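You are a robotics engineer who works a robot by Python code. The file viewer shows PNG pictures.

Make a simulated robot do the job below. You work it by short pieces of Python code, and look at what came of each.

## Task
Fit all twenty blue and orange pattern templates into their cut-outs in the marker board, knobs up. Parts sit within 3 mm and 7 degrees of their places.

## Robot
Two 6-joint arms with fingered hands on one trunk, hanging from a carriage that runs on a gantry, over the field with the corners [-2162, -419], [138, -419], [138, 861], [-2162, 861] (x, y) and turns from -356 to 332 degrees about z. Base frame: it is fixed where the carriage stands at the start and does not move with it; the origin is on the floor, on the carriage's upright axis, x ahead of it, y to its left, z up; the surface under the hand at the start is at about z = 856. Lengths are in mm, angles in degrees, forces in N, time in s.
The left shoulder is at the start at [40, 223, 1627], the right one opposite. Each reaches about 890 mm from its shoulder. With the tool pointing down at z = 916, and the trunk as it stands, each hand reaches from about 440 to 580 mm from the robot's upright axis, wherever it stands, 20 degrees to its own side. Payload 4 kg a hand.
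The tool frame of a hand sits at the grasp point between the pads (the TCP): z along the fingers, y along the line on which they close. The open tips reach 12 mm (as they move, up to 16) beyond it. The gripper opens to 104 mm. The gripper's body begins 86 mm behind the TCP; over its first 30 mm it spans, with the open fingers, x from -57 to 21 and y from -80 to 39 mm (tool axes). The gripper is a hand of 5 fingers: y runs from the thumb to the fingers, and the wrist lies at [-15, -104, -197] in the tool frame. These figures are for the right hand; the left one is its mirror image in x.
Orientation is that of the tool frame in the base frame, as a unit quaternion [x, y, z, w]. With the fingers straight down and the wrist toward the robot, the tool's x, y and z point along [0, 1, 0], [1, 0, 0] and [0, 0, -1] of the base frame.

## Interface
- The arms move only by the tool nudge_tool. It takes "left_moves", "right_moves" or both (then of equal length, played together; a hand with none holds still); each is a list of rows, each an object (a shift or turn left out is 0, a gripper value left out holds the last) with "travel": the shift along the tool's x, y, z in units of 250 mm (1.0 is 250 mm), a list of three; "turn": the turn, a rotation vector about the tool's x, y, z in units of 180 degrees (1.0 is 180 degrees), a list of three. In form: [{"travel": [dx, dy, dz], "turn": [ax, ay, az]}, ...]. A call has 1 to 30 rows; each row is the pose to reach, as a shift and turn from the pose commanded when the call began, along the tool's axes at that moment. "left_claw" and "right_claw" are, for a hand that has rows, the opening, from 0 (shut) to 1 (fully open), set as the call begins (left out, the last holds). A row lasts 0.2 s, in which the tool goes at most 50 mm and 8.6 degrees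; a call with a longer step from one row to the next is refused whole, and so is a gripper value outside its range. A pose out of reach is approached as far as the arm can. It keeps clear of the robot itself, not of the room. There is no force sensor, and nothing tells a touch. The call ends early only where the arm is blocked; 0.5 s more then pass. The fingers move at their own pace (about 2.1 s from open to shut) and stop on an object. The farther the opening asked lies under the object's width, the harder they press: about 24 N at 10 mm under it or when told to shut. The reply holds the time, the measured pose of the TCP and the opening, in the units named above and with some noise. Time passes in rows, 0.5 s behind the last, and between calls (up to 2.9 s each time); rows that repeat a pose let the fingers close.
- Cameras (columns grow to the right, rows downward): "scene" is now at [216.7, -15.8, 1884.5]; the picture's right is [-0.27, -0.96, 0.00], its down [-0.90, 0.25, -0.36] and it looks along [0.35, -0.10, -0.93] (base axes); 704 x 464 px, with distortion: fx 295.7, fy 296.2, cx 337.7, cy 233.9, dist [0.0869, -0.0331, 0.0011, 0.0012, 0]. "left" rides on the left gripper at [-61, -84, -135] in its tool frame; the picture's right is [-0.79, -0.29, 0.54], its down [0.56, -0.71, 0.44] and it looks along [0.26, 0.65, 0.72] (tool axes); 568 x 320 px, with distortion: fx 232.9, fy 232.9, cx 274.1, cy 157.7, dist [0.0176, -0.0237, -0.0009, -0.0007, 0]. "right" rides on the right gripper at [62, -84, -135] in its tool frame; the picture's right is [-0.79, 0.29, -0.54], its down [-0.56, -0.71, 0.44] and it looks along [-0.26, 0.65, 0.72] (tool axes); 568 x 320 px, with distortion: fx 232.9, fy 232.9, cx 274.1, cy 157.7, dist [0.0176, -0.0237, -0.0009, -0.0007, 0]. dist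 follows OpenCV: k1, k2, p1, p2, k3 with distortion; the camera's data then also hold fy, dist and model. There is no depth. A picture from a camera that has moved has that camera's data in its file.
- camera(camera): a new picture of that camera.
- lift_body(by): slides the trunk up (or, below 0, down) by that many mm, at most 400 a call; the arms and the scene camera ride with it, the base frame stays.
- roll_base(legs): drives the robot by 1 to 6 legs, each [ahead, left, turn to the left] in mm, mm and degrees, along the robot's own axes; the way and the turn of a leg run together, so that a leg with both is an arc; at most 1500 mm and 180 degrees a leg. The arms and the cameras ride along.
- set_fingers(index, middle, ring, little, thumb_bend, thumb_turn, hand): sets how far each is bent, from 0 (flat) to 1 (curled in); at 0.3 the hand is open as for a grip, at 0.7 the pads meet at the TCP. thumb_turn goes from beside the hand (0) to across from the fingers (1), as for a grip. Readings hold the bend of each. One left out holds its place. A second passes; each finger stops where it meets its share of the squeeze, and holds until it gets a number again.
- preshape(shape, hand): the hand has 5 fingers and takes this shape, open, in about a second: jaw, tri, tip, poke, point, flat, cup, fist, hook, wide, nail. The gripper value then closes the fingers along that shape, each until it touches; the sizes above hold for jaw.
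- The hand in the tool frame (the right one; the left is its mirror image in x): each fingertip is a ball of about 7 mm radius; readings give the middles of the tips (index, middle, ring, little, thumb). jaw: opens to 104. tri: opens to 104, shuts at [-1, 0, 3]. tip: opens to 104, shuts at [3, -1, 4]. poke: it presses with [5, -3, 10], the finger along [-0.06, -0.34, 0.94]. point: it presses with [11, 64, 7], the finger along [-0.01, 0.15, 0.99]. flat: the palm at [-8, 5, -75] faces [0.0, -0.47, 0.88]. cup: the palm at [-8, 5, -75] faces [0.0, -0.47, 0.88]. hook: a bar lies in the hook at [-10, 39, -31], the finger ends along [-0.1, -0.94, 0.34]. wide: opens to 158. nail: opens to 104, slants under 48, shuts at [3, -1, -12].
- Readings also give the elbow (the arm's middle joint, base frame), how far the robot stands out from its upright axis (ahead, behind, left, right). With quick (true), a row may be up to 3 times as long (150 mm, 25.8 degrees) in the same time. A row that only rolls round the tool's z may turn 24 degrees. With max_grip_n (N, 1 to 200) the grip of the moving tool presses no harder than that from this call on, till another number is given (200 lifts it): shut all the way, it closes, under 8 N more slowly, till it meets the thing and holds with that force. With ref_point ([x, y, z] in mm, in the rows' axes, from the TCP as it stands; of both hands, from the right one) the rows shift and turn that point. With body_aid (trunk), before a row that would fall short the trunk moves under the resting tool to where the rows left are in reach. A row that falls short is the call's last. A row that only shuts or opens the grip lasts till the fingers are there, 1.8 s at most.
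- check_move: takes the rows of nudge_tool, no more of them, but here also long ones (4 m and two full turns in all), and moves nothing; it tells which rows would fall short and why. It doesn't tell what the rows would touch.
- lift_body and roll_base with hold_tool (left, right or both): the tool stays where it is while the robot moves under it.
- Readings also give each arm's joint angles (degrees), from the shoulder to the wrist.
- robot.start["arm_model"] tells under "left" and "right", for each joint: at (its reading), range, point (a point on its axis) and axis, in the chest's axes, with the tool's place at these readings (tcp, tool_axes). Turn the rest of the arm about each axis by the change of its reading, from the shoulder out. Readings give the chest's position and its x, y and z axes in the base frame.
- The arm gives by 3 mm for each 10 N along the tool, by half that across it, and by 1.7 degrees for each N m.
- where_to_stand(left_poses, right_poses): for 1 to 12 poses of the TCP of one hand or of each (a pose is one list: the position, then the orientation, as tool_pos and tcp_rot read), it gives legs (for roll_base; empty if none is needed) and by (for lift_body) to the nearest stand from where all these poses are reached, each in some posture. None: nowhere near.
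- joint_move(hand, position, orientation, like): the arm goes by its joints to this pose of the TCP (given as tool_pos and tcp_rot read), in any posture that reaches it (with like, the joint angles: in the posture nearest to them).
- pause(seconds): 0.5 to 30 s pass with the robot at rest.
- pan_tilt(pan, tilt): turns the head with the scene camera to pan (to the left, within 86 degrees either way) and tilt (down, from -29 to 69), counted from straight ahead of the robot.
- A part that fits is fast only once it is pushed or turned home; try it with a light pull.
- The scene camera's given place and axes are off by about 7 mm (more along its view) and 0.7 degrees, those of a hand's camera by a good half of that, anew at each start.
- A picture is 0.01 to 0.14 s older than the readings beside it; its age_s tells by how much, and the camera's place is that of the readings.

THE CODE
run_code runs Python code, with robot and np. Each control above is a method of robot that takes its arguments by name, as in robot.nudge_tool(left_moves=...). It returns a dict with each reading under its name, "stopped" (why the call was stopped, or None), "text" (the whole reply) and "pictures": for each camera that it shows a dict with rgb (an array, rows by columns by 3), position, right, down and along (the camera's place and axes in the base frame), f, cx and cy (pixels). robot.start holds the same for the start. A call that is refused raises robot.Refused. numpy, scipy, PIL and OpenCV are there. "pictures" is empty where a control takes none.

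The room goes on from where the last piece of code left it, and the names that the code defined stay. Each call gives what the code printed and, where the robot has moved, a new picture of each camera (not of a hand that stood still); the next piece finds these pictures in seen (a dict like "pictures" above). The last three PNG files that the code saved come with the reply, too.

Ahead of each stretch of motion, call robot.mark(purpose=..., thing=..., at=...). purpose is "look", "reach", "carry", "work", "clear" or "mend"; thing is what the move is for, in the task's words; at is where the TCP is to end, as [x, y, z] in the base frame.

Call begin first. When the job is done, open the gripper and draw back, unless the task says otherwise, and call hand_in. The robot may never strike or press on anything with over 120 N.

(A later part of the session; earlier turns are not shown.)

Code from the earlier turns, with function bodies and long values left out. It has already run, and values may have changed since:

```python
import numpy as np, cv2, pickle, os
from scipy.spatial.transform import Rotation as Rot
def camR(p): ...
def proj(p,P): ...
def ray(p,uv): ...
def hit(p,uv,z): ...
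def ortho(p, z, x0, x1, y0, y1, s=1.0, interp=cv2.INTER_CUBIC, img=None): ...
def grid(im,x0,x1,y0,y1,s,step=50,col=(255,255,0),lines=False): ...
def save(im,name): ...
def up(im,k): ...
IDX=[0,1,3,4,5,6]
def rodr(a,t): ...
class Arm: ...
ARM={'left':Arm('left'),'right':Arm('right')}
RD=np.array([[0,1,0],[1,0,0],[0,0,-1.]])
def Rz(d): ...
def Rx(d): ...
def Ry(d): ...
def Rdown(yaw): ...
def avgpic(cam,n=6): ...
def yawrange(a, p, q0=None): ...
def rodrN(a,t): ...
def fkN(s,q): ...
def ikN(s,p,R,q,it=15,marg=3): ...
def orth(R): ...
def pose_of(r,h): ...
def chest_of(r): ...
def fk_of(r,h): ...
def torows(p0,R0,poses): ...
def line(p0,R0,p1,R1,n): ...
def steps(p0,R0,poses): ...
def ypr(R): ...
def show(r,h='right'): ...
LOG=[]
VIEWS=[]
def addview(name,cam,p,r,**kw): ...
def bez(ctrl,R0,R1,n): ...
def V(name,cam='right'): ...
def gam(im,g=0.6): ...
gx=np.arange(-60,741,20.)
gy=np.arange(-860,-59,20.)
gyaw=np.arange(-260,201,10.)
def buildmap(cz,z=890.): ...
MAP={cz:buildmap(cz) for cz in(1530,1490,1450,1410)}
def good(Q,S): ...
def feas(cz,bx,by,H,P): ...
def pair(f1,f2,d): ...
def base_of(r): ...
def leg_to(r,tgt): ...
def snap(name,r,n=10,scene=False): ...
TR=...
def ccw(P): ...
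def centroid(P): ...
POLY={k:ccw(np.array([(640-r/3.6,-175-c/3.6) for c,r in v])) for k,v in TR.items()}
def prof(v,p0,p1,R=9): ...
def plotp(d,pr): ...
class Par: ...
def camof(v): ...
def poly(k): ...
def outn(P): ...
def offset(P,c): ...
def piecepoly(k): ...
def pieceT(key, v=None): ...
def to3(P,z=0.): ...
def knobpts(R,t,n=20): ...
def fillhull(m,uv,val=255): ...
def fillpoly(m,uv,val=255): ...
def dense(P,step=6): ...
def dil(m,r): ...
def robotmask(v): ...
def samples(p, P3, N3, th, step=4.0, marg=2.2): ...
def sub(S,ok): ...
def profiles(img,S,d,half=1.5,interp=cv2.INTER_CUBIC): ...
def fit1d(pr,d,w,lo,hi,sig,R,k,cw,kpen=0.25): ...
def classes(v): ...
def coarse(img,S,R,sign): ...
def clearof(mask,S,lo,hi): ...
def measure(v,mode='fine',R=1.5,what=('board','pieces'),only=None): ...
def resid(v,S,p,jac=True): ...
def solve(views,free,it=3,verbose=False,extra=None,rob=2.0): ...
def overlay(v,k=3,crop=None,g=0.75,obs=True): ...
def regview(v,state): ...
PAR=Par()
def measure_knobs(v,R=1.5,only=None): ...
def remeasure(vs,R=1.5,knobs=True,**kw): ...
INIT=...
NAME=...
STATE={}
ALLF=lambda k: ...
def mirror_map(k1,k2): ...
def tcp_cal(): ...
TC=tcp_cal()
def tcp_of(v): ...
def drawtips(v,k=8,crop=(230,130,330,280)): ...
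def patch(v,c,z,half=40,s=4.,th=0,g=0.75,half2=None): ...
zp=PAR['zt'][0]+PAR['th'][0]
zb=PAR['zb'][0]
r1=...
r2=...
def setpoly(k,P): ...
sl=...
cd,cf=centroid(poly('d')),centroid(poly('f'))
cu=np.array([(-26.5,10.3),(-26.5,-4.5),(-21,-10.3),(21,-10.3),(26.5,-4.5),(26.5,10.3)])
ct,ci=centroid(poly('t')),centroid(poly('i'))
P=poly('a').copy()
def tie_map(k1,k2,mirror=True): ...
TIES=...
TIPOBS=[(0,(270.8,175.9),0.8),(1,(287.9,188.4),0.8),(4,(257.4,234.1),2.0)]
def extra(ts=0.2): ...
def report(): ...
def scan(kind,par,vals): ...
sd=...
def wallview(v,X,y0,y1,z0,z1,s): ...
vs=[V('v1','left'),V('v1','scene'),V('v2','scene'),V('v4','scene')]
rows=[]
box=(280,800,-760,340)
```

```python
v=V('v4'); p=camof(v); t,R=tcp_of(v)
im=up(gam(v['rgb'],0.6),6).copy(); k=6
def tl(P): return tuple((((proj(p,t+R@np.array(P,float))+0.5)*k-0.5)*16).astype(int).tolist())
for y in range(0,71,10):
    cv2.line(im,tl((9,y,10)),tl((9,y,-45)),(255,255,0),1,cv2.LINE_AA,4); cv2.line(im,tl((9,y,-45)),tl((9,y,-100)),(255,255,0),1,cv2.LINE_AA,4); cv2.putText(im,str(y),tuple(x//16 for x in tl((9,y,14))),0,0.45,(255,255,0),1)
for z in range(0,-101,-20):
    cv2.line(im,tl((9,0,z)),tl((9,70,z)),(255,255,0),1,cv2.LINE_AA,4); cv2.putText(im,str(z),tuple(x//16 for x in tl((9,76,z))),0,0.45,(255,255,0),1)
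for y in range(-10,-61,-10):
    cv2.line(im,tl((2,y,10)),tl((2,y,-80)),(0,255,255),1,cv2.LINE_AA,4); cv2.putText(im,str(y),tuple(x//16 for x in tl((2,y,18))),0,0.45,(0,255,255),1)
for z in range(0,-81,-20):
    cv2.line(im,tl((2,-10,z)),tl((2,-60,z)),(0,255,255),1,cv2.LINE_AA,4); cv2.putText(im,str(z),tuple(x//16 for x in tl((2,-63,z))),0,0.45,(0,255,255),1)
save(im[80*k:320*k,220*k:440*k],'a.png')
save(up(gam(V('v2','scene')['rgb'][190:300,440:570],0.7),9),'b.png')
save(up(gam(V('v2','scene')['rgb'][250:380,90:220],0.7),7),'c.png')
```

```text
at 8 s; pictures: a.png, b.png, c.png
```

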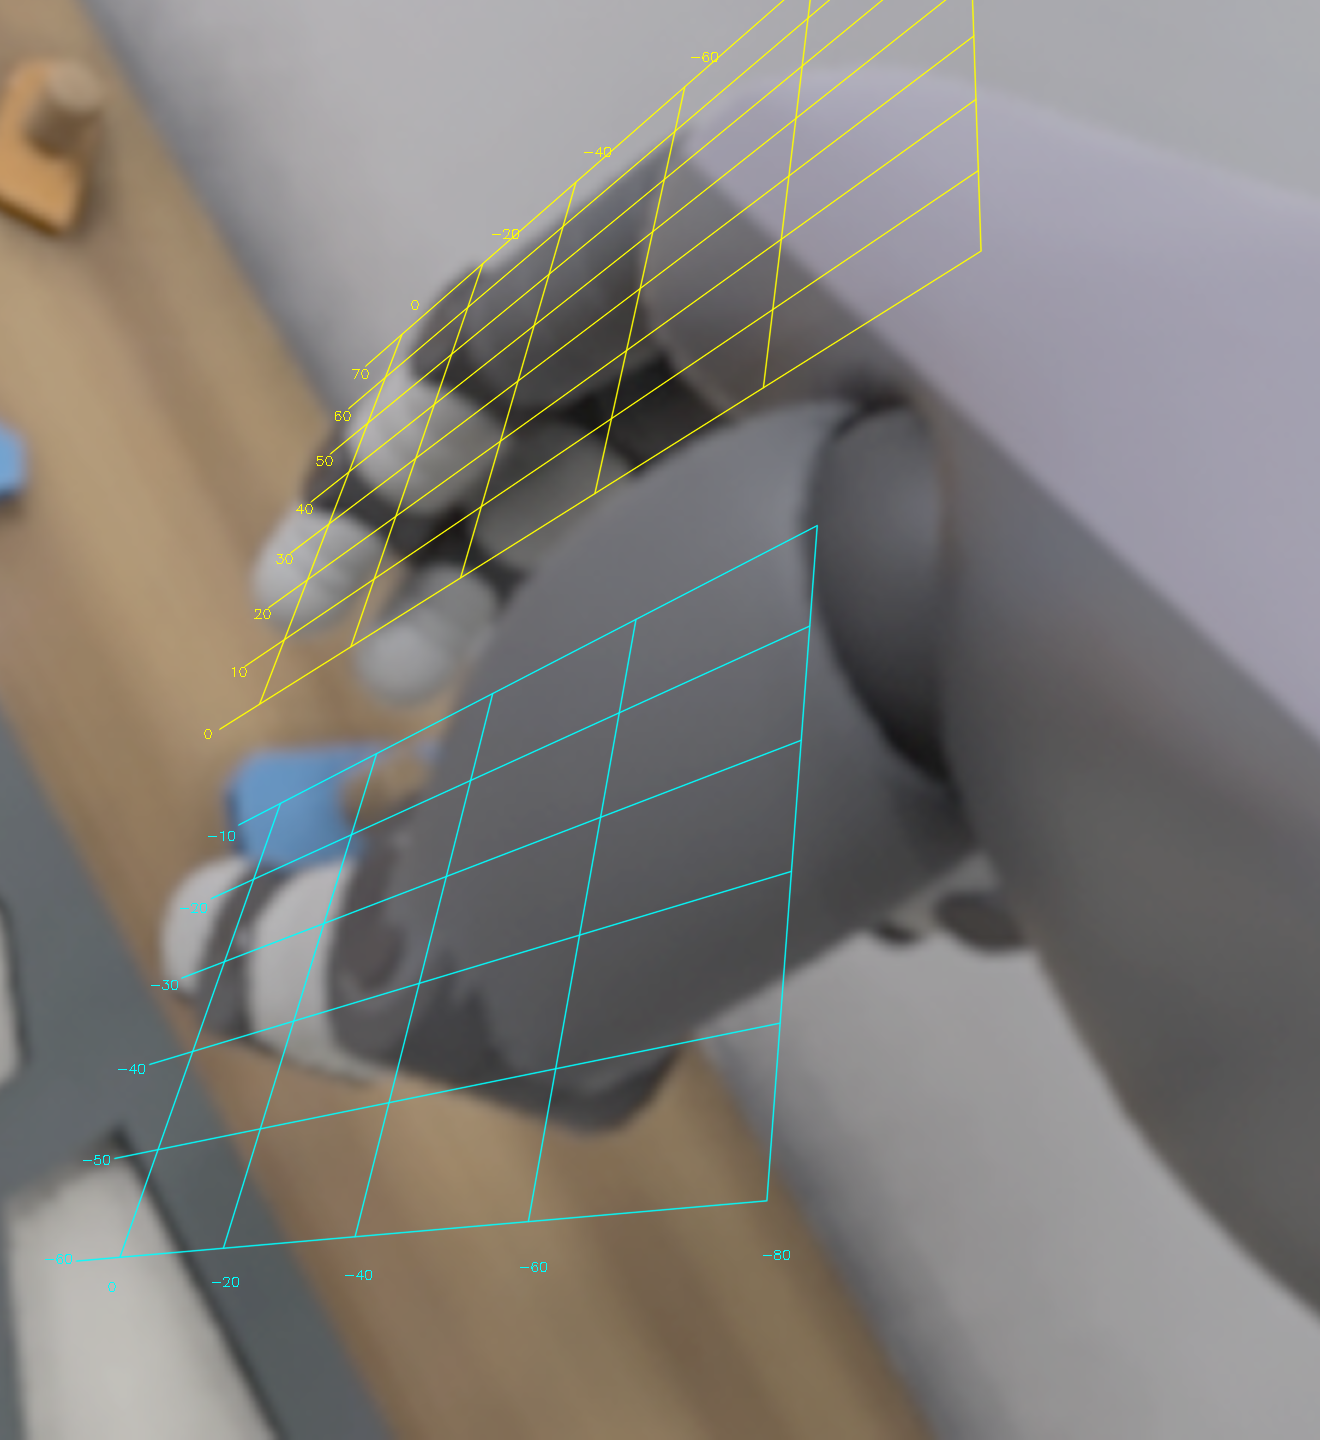

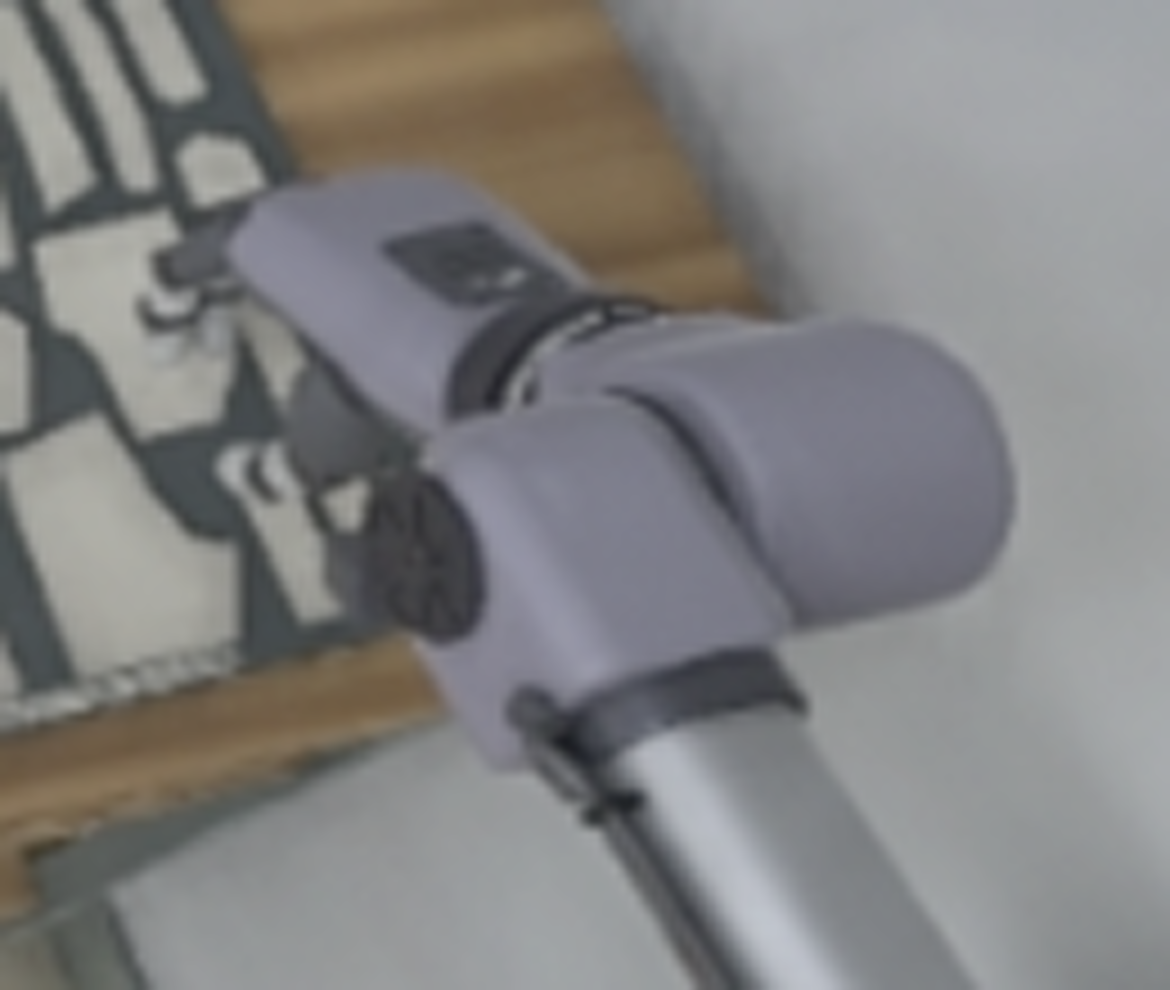

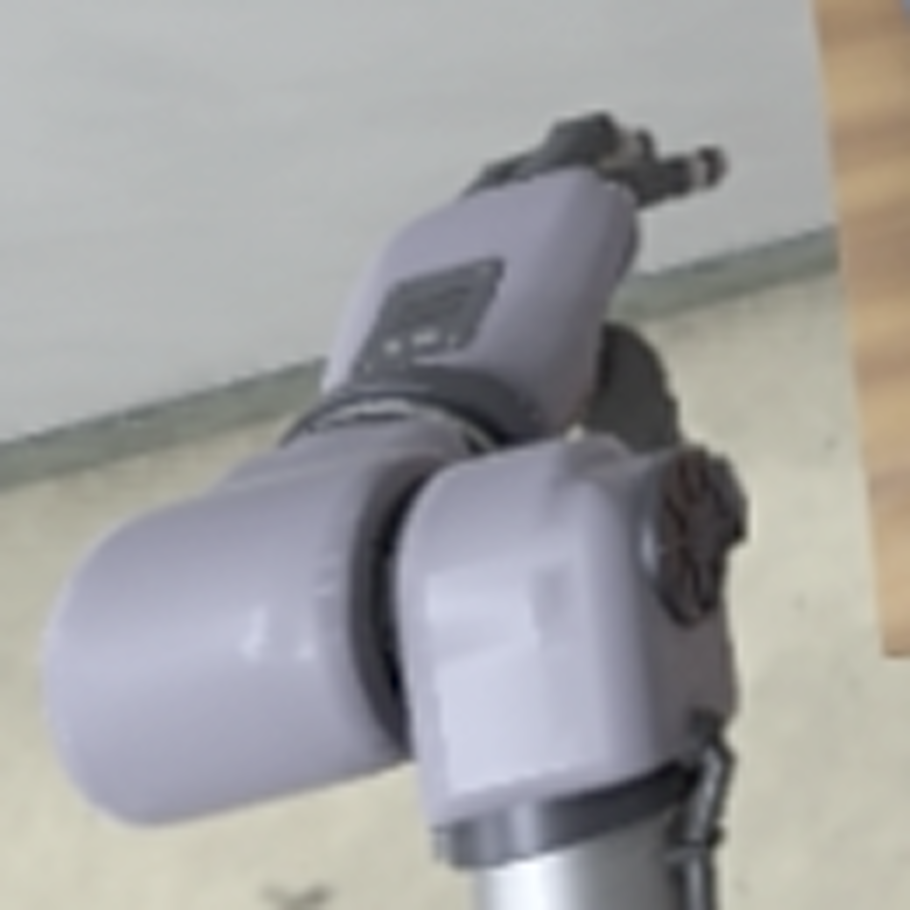

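```python
lib7 = r'''
WALLX=733.; WALLY=-715.
KT=np.array([-1.2,1.5,4.0]); KGRIP=9.3   # knob axis point in the tool frame, and its height over the plate
def handsph(op):
    d=(op-31)/2.
    S=[]
    for x,e in((8.5,0),(-10,2)):
        ch=[(x,23.4+d,4,7),(x*1.05,33+0.8*d+e,-11,8),(x*1.1,44+0.5*d+e,-30,9.5),(x*1.2,30,-72,12)]
        S+=[np.array(a)+(np.array(b)-a)*s for a,b in zip(ch[:-1],ch[1:]) for s in(0,.33,.66)]+[np.array(ch[-1])]
    ch=[(1.7,-23.5-d,2.5,7.5),(2,-29-0.85*d,-10,8.5),(2,-34-0.6*d,-31,10),(3,-42-0.3*d,-58,13),(3,-45,-100,20)]
    S+=[np.array(a)+(np.array(b)-a)*s for a,b in zip(ch[:-1],ch[1:]) for s in(0,.33,.66)]
    S+=[(-29,20,-33,11),(-46,14,-42,11),(-31,28,-75,13),(-46,24,-80,13),(10,26,-85,14),(5,-10,-112,20),(-38,-10,-112,21),(-15,-55,-135,42),(-15,-80,-165,42),(62,-84,-135,24),(40,-80,-145,22)]
    return np.array(S,float)
HS={o:handsph(o) for o in(11,20,22,24,26,31)}
def chestT(st,cz=None): return np.array([st[0],st[1],CZ if cz is None else cz]),Rz(st[2])
def wallclear(q,st,op=26):
    c,C=chestT(st); p,R,pts,axs=fkN(ARM['right'],np.atleast_2d(q)); w=pts[:,4]; a=axs[:,4]
    f=pts[:,3]+axs[:,3]*((w-pts[:,3])*axs[:,3]).sum(1,keepdims=True); a=a*np.sign(((f-w)*a).sum(1,keepdims=True))
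    H=HS[op]; X=np.concatenate([p[:,None]+np.einsum('nij,kj->nki',R,H[:,:3]),np.stack([w-a*10,w+a*35,w+a*75,pts[:,2],pts[:,3]],1)],1)@C.T+c
    rad=np.r_[H[:,3],52,50,52,70,55]
    return np.minimum(WALLX-X[...,0]-rad,X[...,1]-WALLY-rad).min(1)
def knobs_now(skip=(),state=None):
    return np.array([pieceT(key)[1] for k,key in (state or STATE).items() if k not in skip and key[0]!='free'])
def knobclear(p,R,K,op=26):
    H=HS[op]; X=p+H[:,:3]@R.T; dr=np.linalg.norm(X[:,None,:2]-K[None,:,:2],axis=2)-5.5; dz=X[:,None,2]-(K[None,:,2]+14.6)
    return (np.where(dz>0,np.hypot(np.maximum(dr,0),dz),dr)-H[:,3:4]).min()
def gripR(yaw,tilt=(0,0)): return Rz(yaw)@RD@Ry(tilt[0])@Rx(tilt[1])
def grip_pose(foot,yaw,tilt=(0,0),h=None):
    R=gripR(yaw,tilt); hh=(KGRIP+abs(np.sin(np.radians(tilt[0])))*5) if h is None else h
    return np.array(foot,float)+[0,0,hh]-R@KT,R
def qmargin(q,S):
    q=np.atleast_2d(q)
    return np.min([(q[:,1]+7)*2,q[:,2]-14,143-q[:,2],163-np.abs(q[:,3]),114-np.abs(q[:,4]),171-np.abs(q[:,5]),(S-15)*0.6,q[:,0]+64],0)
def seedq(pc,yawc):
    Q,S=MAP[1490]; i=np.clip(np.round((pc[:,0]-gx[0])/20).astype(int),0,len(gx)-1); j=np.clip(np.round((pc[:,1]-gy[0])/20).astype(int),0,len(gy)-1)
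    k=np.clip(np.round((yawc-gyaw[0])/10).astype(int),0,len(gyaw)-1); return Q[i,j,k]
def static_eval(foot,yaws,st,tilt=(0,0),op=26):
    c,C=chestT(st); ps=[grip_pose(foot,y,tilt) for y in yaws]; p=(np.array([a for a,b in ps])-c)@C; R=C.T@np.array([b for a,b in ps])
    q=seedq(p,np.array(yaws)-st[2]); ok=np.isfinite(q[:,0]); m=np.full(len(yaws),-99.); wc=m.copy()
    if ok.any():
        q2,n,J=ikN(ARM['right'],p[ok],R[ok],q[ok],it=8,marg=0); q[ok]=q2
        m[ok]=np.where(n<0.5,qmargin(q2,np.linalg.svd(J,compute_uv=False)[:,-1]),-99); wc[ok]=wallclear(q2,st,op)
    return m,wc,q
def seatfoot(k): return np.r_[PAR['knob',k],PAR['zs'][0]]
def options(k,st1,st2,tilt=(0,0),to=None,dth=0,step=5):
    key=STATE[k]; f1=pieceT(key)[1]; f2=seatfoot(to or k); th=PAR[key][2]+dth; yaws=np.arange(-150,181,step)*1.
    m1,w1,_=static_eval(f1,yaws,st1,tilt); K=knobs_now((k,)); out=[]
    for d in(-th-720,-th-360,-th,-th+360):
        if abs(d)>215: continue
        m2,w2,_=static_eval(f2,yaws+d,st2,tilt)
        for i in np.where((m1>0)&(m2>0)&(w1>4)&(w2>4))[0]:
            kc=min(knobclear(*grip_pose(f1,yaws[i],tilt),K,24),knobclear(*grip_pose(f2,yaws[i]+d,tilt),K,22))
            out.append((round(min(m1[i],m2[i],w1[i],w2[i],kc*3),1),yaws[i],round(d,1),round(m1[i]),round(m2[i]),round(w1[i]),round(w2[i]),round(kc,1)))
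    return sorted([tuple(float(x) for x in o) for o in out],reverse=True)
def sstep(t,a=0.25):
    # trapezoid speed with ramps of share a
    t=np.clip(t,0,1); v=1/(1-a)
    return np.where(t<a,v*t*t/(2*a),np.where(t>1-a,1-v*(1-t)**2/(2*a),v*(t-a/2)))
def yawof(R): return np.degrees(np.arctan2(R[1,1],R[0,1]))
def transit(p0,R0,p1,R1,dyaw,up,down,zc,bulge=0.,vmax=46.,wmax=8.3,ylead=0.):
    # up: heights of straight rows over p0; down: heights of straight rows over p1 (the last is 0)
    T0=R0; T1=Rz(-dyaw)@R1; rv=Rot.from_matrix(T1@T0.T).as_rotvec()
    za=p0[2]+(up[-1] if len(up) else 0); zb_=p1[2]+(down[0] if len(down) else 0)
    d=(p1-p0)[:2]; L=np.linalg.norm(d); nr=np.array([d[1],-d[0]])/max(L,1e-6); nr*=np.sign(nr[0]+1e-9)
    for n in range(2,80):
        t=np.arange(1,n+1)/n; s=sstep(t,min(0.5,2.2/n)); mid=[]
        for ti,si in zip(t,s):
            e=min(1,min(ti,1-ti)*n/2.); e=e*(2-e); zl=za+(zb_-za)*si
            xy=p0[:2]+d*si+nr*bulge*4*si*(1-si); sy=si+ylead*si*(1-si)
            mid.append((np.r_[xy,zl+max(0,zc-zl)*e],Rz(dyaw*sy)@Rot.from_rotvec(rv*si).as_matrix()@T0))
        ps=[(p0+[0,0,h],R0) for h in up]+mid+[(p1+[0,0,h],R1) for h in down[1:]]
        m=steps(p0,R0,ps).max(0)
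        if m[0]<=vmax and m[1]<=wmax: return ps
def patheval(ps,st,q0,op=26):
    c,C=chestT(st); q=np.array(q0,float); Q=[];Sv=[]
    for p,R in ps:
        q2,n=ARM['right'].ik(C.T@(p-c),C.T@R,q,it=25)
        if n>0.5: return dict(score=-99,fail=len(Q),Q=np.array(Q))
        Q.append(q2); q=q2; Sv.append(np.linalg.svd(ARM['right'].jac(q)[2],compute_uv=False)[-1])
    Q=np.array(Q); m=qmargin(Q,np.array(Sv)); w=wallclear(Q,st,op); dq=np.abs(np.diff(np.vstack([q0,Q]),axis=0)).max()
    return dict(score=round(min(m.min(),w.min(),(32-dq)),1),m=round(m.min(),1),w=round(w.min(),1),dq=round(dq,1),n=len(ps),Q=Q)
def besttransit(p0,R0,p1,R1,dyaw,up,down,zc,st,q0,op=26,wmax=8.3,good=8):
    best=None
    for b,yl in[(0,0),(25,0),(-25,0),(50,0),(-50,0),(0,.5),(0,-.5),(40,.5),(40,-.5),(-40,.5),(-40,-.5),(80,0),(-80,0),(-80,.6),(-80,-.6)]:
        ps=transit(p0,R0,p1,R1,dyaw,up,down,zc,b,wmax=wmax,ylead=yl); e=patheval(ps,st,q0,op); e['b']=(b,yl)
        if best is None or e['score']>best[1]['score']+1.5: best=(ps,e)
        if best[1]['score']>=good: break
    return best
def brief(e): return {k:(float(x) if isinstance(x,np.floating) else x) for k,x in e.items() if k!='Q'}
'''
open('lib7.py','w').write(lib7); exec(lib7)
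CZ=1489.8; PAR.add('zs',PAR['zb']+0.25,1)
ST=base_of(LOG[-1]); print(ST)
for k in INIT:
    o=options(k,ST,ST); print(k,NAME[k],len(o),o[:2])
print(hit(camof(V('v4','scene')),(112,433),0),hit(camof(V('v4','scene')),(48,455),0))
```

```text
[ 20.1        -49.          32.99720584]
c blue FRONT (1) 0 []
q blue FRONT (2) 0 []
p blue BACK 0 []
j blue pocket 0 []
f blue SLEEVE (2) 0 []
d blue SLEEVE (1) 16 [(27.8, 100.0, -174.6, 28.0, 28.0, 41.0, 154.0, 32.6), (25.2, 95.0, -174.6, 32.0, 25.0, 50.0, 146.0, 31.8)]
s orange BACK (2) 23 [(19.5, 105.0, -178.4, 19.0, 20.0, 127.0, 189.0, 55.3), (18.9, 100.0, -178.4, 19.0, 22.0, 136.0, 192.0, 53.7)]
e orange BACK (1) 12 [(4.7, 120.0, -19.8, 5.0, 17.0, 205.0, 73.0, 47.1), (4.6, 125.0, -19.8, 5.0, 15.0, 198.0, 63.0, 47.5)]
o orange waistband 0 []
n orange FRONT (2) 15 [(19.6, 40.0, -86.5, 20.0, 20.0, 159.0, 156.0, 41.5), (18.3, 45.0, -86.5, 23.0, 18.0, 157.0, 152.0, 40.2)]
l orange FRONT (1) 25 [(31.6, 110.0, -182.8, 32.0, 35.0, 188.0, 207.0, 33.3), (31.4, 105.0, -182.8, 31.0, 32.0, 197.0, 199.0, 32.7)]
r orange pocket (2) 0 []
m orange pocket (1) 0 []
b blue yoke 38 [(38.6, 45.0, -71.2, 39.0, 42.0, 80.0, 80.0, 30.2), (38.4, 50.0, -71.2, 38.0, 40.0, 79.0, 79.0, 28.9)]
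g blue collar 5 [(5.0, 10.0, -15.9, 5.0, 5.0, 236.0, 116.0, 35.3), (3.2, 5.0, -15.9, 3.0, 8.0, 237.0, 116.0, 33.5)]
h blue collar stand 16 [(32.9, 85.0, -180.2, 33.0, 36.0, 63.0, 75.0, 25.1), (32.9, 80.0, -180.2, 34.0, 33.0, 61.0, 68.0, 25.6)]
k orange fly 0 []
a blue placket 28 [(27.3, 20.0, 74.5, 27.0, 28.0, 241.0, 56.0, 27.0), (25.7, 25.0, 74.5, 31.0, 26.0, 242.0, 47.0, 25.3)]
t blue cuff (2) 0 []
i blue cuff (1) 5 [(11.0, -60.0, 23.2, 33.0, 22.0, 11.0, 107.0, 69.6), (8.5, -55.0, 23.2, 36.0, 18.0, 8.0, 107.0, 68.7)]
[-453.3719321   967.47625333    0.        ] [-6.16853738e+02  1.20305895e+03  2.27373675e-13]
at 8 s; pictures: none, as the robot has not moved
```

```python
lib8 = r'''
def lastq(): return np.array(LOG[-1]['right_joint angles'])[IDX]
def run(ps,claw=None,grip=None,check=False):
    global CMD
    while len(ps):
        n=len(ps) if len(ps)<=30 else int(np.ceil(len(ps)/np.ceil(len(ps)/30)))
        part,ps=ps[:n],ps[n:]; kw={'right_moves':torows(*CMD,part)}
        if claw is not None: kw['right_claw']=float(claw); claw=None
        if grip is not None: kw['max_grip_n']=grip; grip=None
        r=robot.nudge_tool(**kw); LOG.append(r); CMD=(part[-1][0].copy(),part[-1][1].copy())
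        e=pose_of(r,'right')[0]-CMD[0]
        if r['stopped'] or np.linalg.norm(e)>6:
            print(r['text']); raise RuntimeError('stopped or off: %s %s'%(r['stopped'],e))
    return r
def precheck(ps):
    ps=ps if len(ps)<=30 else [ps[i] for i in np.linspace(0,len(ps)-1,30).round().astype(int)]
    t=robot.check_move(right_moves=torows(*CMD,ps))['text']
    if 'every row is in reach' not in t: raise RuntimeError(t)
def look(name,n=10,state=None,**kw):
    global TC
    p,_=avgpic('right',n); v=addview(name,'right',p,LOG[-1],**kw); regview(v,STATE if state is None else state); TC=tcp_cal()
    t,R=tcp_of(v); r=LOG[-1]
    print(name,'t',r['t'],'tcp',t.round(2),'yaw %.2f'%yawof(R),'err',(t-CMD[0]).round(2),np.degrees(Rot.from_matrix(R@CMD[1].T).as_rotvec()).round(2),'read-cam',(np.array(r['right_tool_pos'])-t).round(1),'open',r['right_opening'],'cz',r['chest position'][2])
    return v
def fitview(v,only=None,R=(3,1.5),keys=(),verbose=True):
    vk=('view',v['name'],v['cam'])
    for R_ in R:
        remeasure([v],R_,only=only); s=solve([v],lambda k:k==vk or k in keys,3,verbose and R_==R[-1])
    return s
'''
open('lib8.py','w').write(lib8); exec(lib8)
CMD=(tcp_of(V('v4'))[0],Rdown(33.0))
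k='h'; foot=pieceT(STATE[k])[1]; pg,Rg=grip_pose(foot,82); print(foot,pg)
ps,e=besttransit(*CMD,pg+[0,0,20],Rg,82-33,[],[8,0],900,ST,lastq()); print(brief(e)); print(np.array([np.r_[p,yawof(R)] for p,R in ps]).round(1))
precheck(ps)
robot.mark(purpose='reach',thing='blue collar stand template',at=[float(x) for x in pg.round()])
r=run(ps,claw=0.25)
v=look('h_pre'); print(r['right_fingertips']); fitview(v); print(PAR['view','h_pre','right'].round(4))
save(overlay(v,3,(0,0,400,320)),'a.png')
```

```text
[ 610.71293227 -149.5098423   857.11977267] [ 609.31585094 -150.82823668  870.41977267]
{'score': 21.7, 'm': 31.6, 'w': 37.9, 'dq': 10.3, 'n': 10, 'b': (0, 0)}
[[ 636.3 -217.1  912.2   34.6]
 [ 633.5 -210.2  910.8   39.6]
 [ 629.4 -200.2  908.7   46.7]
 [ 625.3 -190.1  906.6   53.9]
 [ 621.2 -180.1  904.5   61.1]
 [ 617.1 -170.   902.4   68.3]
 [ 613.  -160.   900.3   75.4]
 [ 610.2 -153.1  899.7   80.4]
 [ 609.3 -150.8  898.4   82. ]
 [ 609.3 -150.8  890.4   82. ]]
h_pre t 10.7 tcp [ 609.24 -149.23  889.78] yaw 82.09 err [-0.07  1.6  -0.64] [-0.15 -0.26  0.09] read-cam [-0.  -1.  -1.6] open 26.1 cz 1490.6
[[7.4, 19.9, 4.7], [-9.6, 19.8, 3.8], [-26.0, -6.6, -56.2], [-42.2, -10.6, -61.1], [0.3, -21.1, 2.1]]
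n 534 mad px 0.207
[ 0.0015 -0.0022  0.0008 -0.7838 -0.4285 -0.0587]
at 11 s; pictures: scene, right, a.png
```

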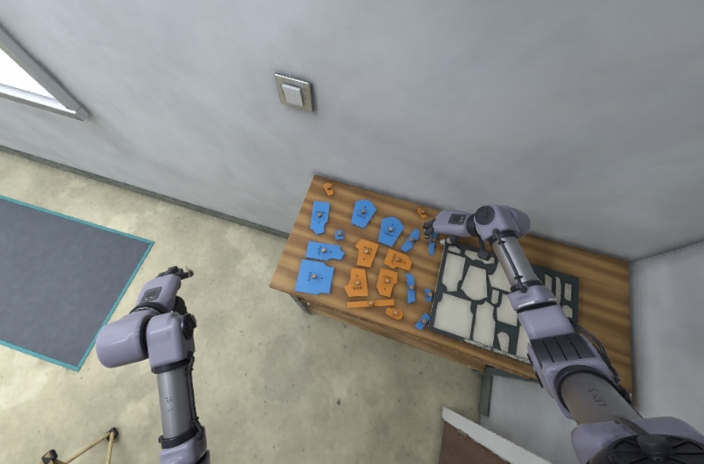

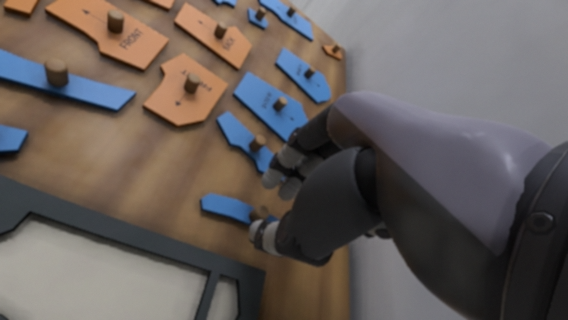

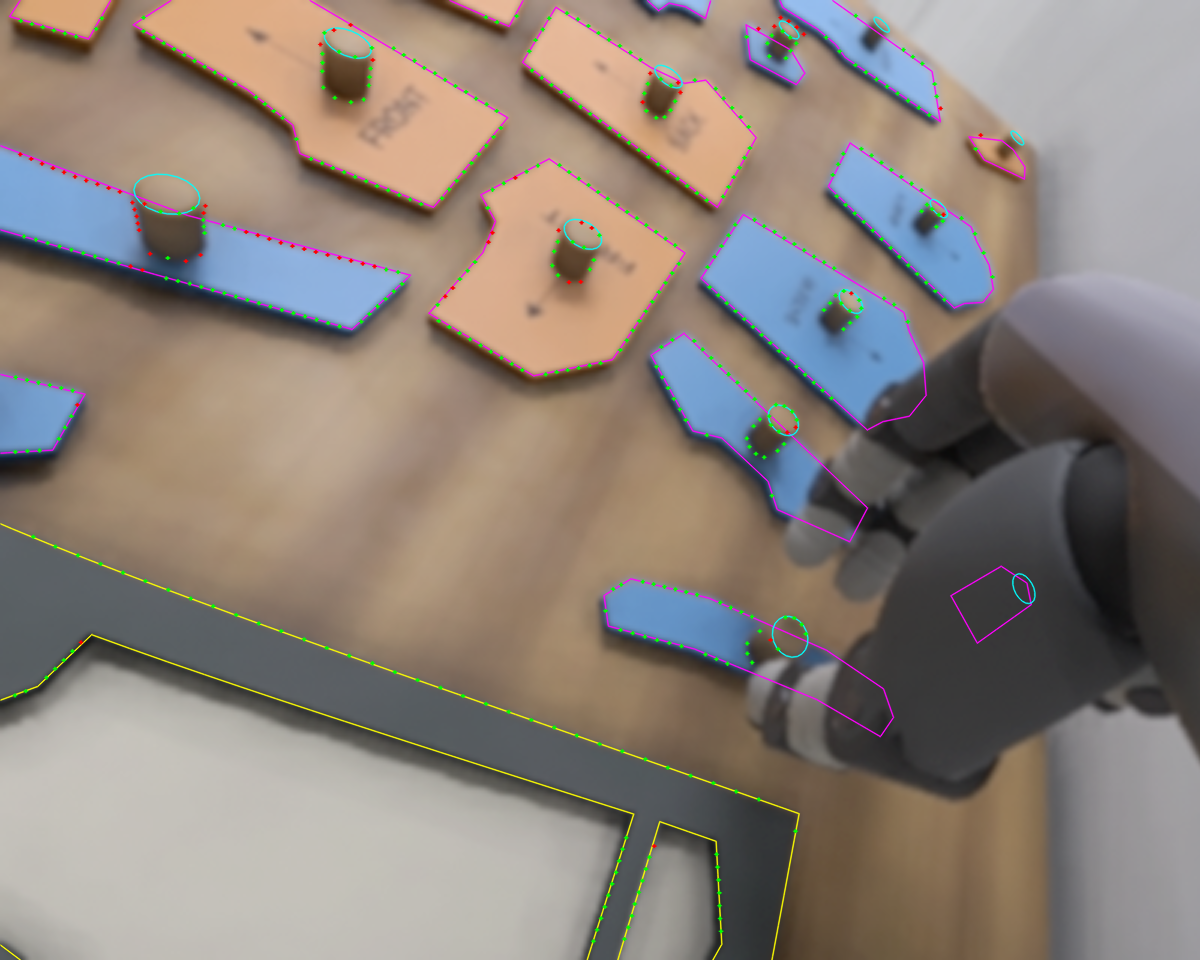

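```python
PAR.v['view','h_pre','right'][:]=0
sd=solve(VIEWS,ALLF,3,True,extra); remeasure(VIEWS,1.5); sd=solve(VIEWS,ALLF,2,True,extra); report()
for w in VIEWS:
    r_=np.concatenate([resid(w,S,camof(w),False) for S in w['obs']])
    print(w['name'],w['cam'],len(r_),round(1.48*np.median(np.abs(r_)),3),np.degrees(PAR['view',w['name'],w['cam']][:3]).round(3),PAR['view',w['name'],w['cam']][3:].round(2))
print(pieceT(STATE['h'])[1],TC[0],TC[2])
save(drawtips(v,6),'a.png')
```

```text
n 5075 mad px 0.102
n 5075 mad px 0.104
('cam', 'right') [ 3.9000e-03  3.0000e-03  4.6000e-03  1.8760e-01  1.0262e+00 -3.9481e+00] [5.000e-04 5.000e-04 5.000e-04 3.639e-01 3.148e-01 5.142e-01]
('bias', 'right', 'pocket') [0.0568] [0.0241]
('bias', 'right', 'piece') [0.3216] [0.0213]
('bias', 'right', 'knob') [-0.0802] [0.0592]
('cam', 'left') [-1.0000e-03  7.4000e-03  1.4100e-02  9.6040e-01 -1.8554e+00 -6.7010e-01] [0.0009 0.0011 0.0007 0.5574 0.4731 0.6176]
('bias', 'left', 'pocket') [0.] [0.1]
('bias', 'left', 'piece') [0.2801] [0.0236]
('bias', 'left', 'knob') [-0.1531] [0.0604]
('cam', 'scene') [-4.2000e-03  4.1000e-03 -4.9000e-03  8.8363e+00 -3.8880e-01 -3.9926e+00] [1.2000e-03 7.0000e-04 6.0000e-04 9.1820e-01 1.1567e+00 9.2070e-01]
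('bias', 'scene', 'pocket') [0.0106] [0.0212]
('bias', 'scene', 'piece') [0.0796] [0.0138]
('bias', 'scene', 'knob') [0.] [0.1]
zt [852.1343] [0.6842]
th [4.] [0.]
zb [861.2484] [0.6859]
depth [3.75] [0.]
clear [0.9723] [0.0404]
kr [5.6479] [0.0575]
kh [14.6793] [0.0779]
zs [862.4873] [1.]
start scene 209 0.128 [-0.006  0.002 -0.003] [ 0.01  0.01 -0.  ]
start left 356 0.121 [ 0.001 -0.     0.044] [-0.03  0.08 -0.05]
start right 314 0.149 [-0.002  0.023 -0.045] [0.15 0.14 0.2 ]
v1 scene 348 0.127 [-0.02  0.    0.  ] [ 0.    0.04 -0.02]
v1 left 395 0.106 [-0.001  0.001 -0.042] [ 0.03 -0.09  0.05]
v1 right 468 0.123 [ 0.023 -0.033 -0.03 ] [0.14 0.23 0.08]
v2 right 507 0.092 [0.025 0.01  0.075] [ 0.13 -0.24 -0.3 ]
v2 scene 402 0.089 [-0.014 -0.015  0.001] [-0.06  0.04 -0.05]
v3 right 488 0.078 [-0.058  0.017 -0.017] [-0.25  0.27 -0.38]
v3 scene 344 0.111 [ 0.005 -0.004  0.007] [-0.   -0.01  0.03]
v4 right 367 0.08 [-0.01   0.036  0.002] [ 0.19 -0.15  0.43]
v4 scene 343 0.107 [ 0.035  0.017 -0.005] [ 0.05 -0.08  0.04]
h_pre right 534 0.1 [ 0.018 -0.051  0.015] [-0.34 -0.2  -0.05]
[ 611.34626975 -149.14678492  856.13429253] [7.84463067e-02 3.44817680e+01 1.68034722e+02] [0.58879705 0.77139856 0.66957511]
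at 11 s; pictures: a.png
```

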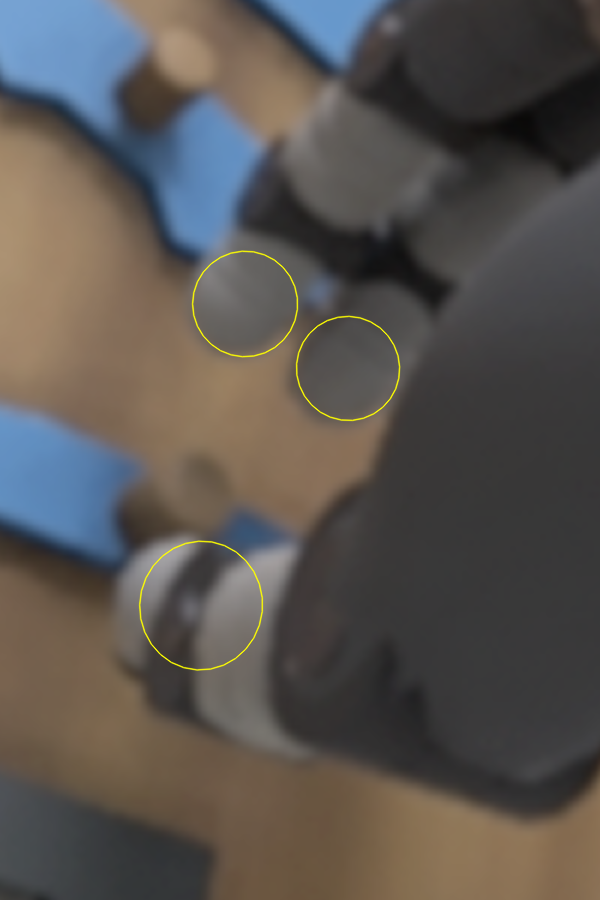

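```python
lib9 = r'''
VSIG=np.array([0.0009]*3+[0.5]*3)
def regview(v,state):
    v['state']=dict(state); v['obs']=[]
    PAR.add(('view',v['name'],v['cam']),np.zeros(6),VSIG)
def tcp_vis(v):
    C=camR(v); d=PAR['view',v['name'],v['cam']]; Cn=C@Rot.from_rotvec(d[:3]).as_matrix()
    return v['position']+C@d[3:]+Cn@TC[0],Cn@TC[1]
def cmd_for(v,p,R):
    t,Rv=tcp_vis(v); return CMD[0]+p-t,R@Rv.T@CMD[1]
def persist():
    pickle.dump((VIEWS,PAR.v,PAR.prior,STATE,CMD,[{k:v for k,v in r.items() if k not in('pictures','arm_model')} for r in LOG]),open('state.pkl','wb'))
'''
open('lib9.py','w').write(lib9); exec(lib9)
for key in PAR.v:
    if key[0]=='view': PAR.prior[key]=(np.zeros(6),VSIG.copy())
sd=solve(VIEWS,ALLF,3,True,extra); print(PAR['cam','right'].round(4),PAR['zt'],PAR['zb'],PAR['clear'])
for w in VIEWS:
    if w['cam']=='right': print(w['name'],(tcp_vis(w)[0]-tcp_of(w)[0]).round(2),(tcp_vis(w)[0]-pose_of(w['read'],'right')[0]).round(2),(tcp_vis(w)[0]-fk_of(w['read'],'right')[0]).round(2))
foot=pieceT(STATE['h'])[1]; pg,Rg=grip_pose(foot,82); pc,Rc=cmd_for(v,pg,Rg); print(pg,pc)
r=run([(pc+[0,0,11],Rc),(pc+[0,0,3],Rc),(pc,Rc)])
v=look('h_at'); fitview(v,only=[k for k in STATE if k!='h']); print('vis-target',(tcp_vis(v)[0]-pg).round(2))
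save(drawtips(v,6,(180,130,330,280)),'a.png')
```

```text
n 5075 mad px 0.101
[ 3.1000e-03  2.4000e-03  4.8000e-03  3.5660e-01  9.5760e-01 -4.5718e+00] [853.05859409] [862.20762406] [0.98336626]
start [ 0.21 -0.8  -0.41] [-1.13 -0.01 -0.26] [-0.12 -1.61 -0.01]
v1 [-0.08 -0.56 -0.23] [-1.15 -0.46 -0.74] [-1.28 -1.6  -0.04]
v2 [-0.17 -0.08  0.56] [-0.38 -0.01  0.24] [-0.54 -0.01  0.39]
v3 [-0.88 -0.33  0.22] [-0.05  0.51  0.49] [-0.17  0.24 -0.88]
v4 [ 0.33 -0.18 -0.07] [0.52 0.29 0.2 ] [ 0.5   0.01 -0.36]
h_pre [-0.98  0.16 -0.09] [-0.94  1.13  1.49] [-0.31  1.11 -0.55]
[ 609.21748907 -150.88166369  870.35859409] [ 610.2737871  -152.63958199  871.08809175]
h_at t 11.6 tcp [ 610.54 -152.39  870.98] yaw 82.04 err [ 0.27  0.25 -0.11] [-0.03 -0.04  0.15] read-cam [-0.5 -1.2 -1.7] open 26.1 cz 1490.6
n 455 mad px 0.11
vis-target [ 0.01 -0.65 -0.01]
at 12 s; pictures: scene, right, a.png
```

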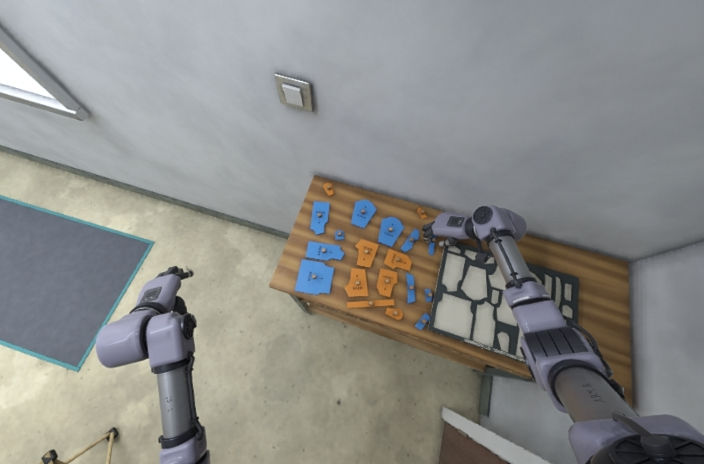

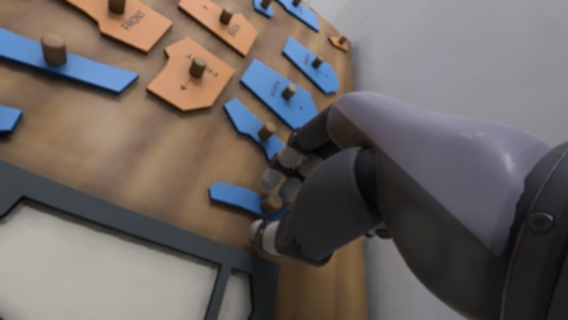

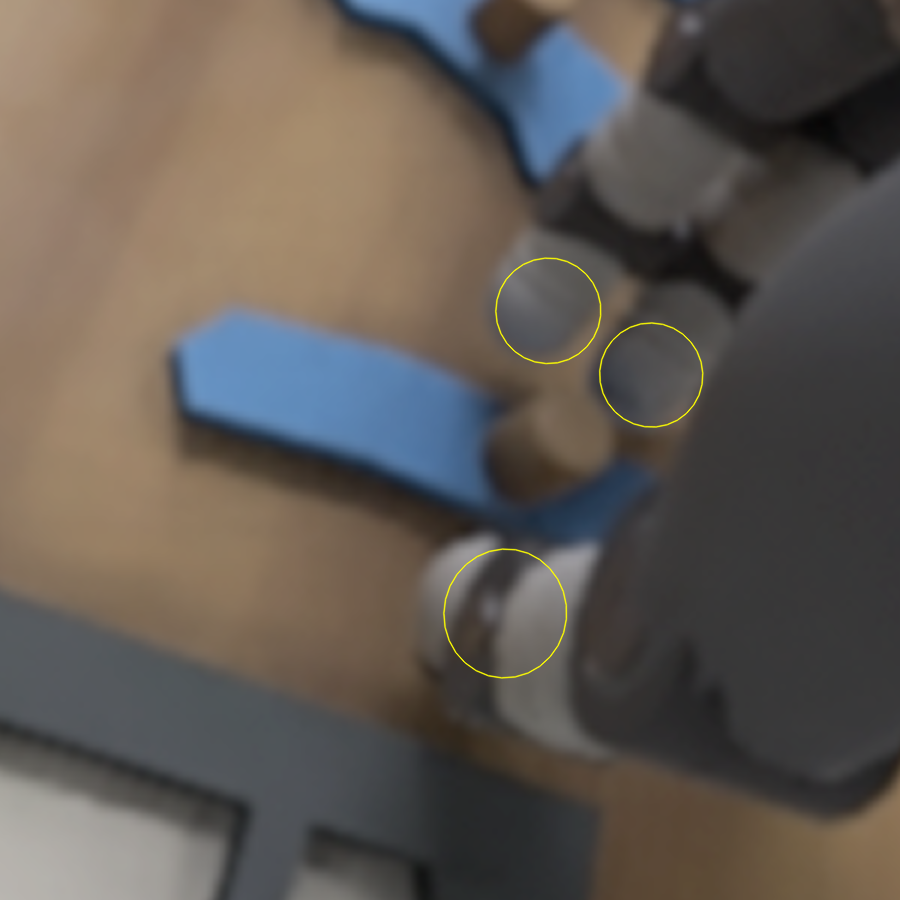

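```python
r=run([CMD],claw=0.0,grip=10); print(r['right_fingertips'],r['right_bend'])
v=look('h_grip'); fitview(v,only=[k for k in STATE if k!='h']); print('vis-target',(tcp_vis(v)[0]-pg).round(2))
save(np.hstack([drawtips(v,6,(190,110,320,280)),overlay(v,6,(190,110,320,280),obs=False)]),'a.png')
```

```text
[[6.3, 8.0, 3.8], [-10.5, 8.1, 4.1], [-26.1, -7.7, -59.7], [-41.7, -9.9, -65.9], [0.1, -10.7, 1.8]] [0.69, 0.7, 0.98, 0.99, 0.67, 1.0]
h_grip t 13.3 tcp [ 610.61 -152.57  870.52] yaw 82.04 err [ 0.33  0.07 -0.57] [-0.1  -0.05  0.15] read-cam [-0.4 -1.1 -1.6] open 5.2 cz 1490.5
n 454 mad px 0.105
vis-target [ 0.05 -0.87 -0.47]
at 13 s; pictures: scene, right, a.png
```

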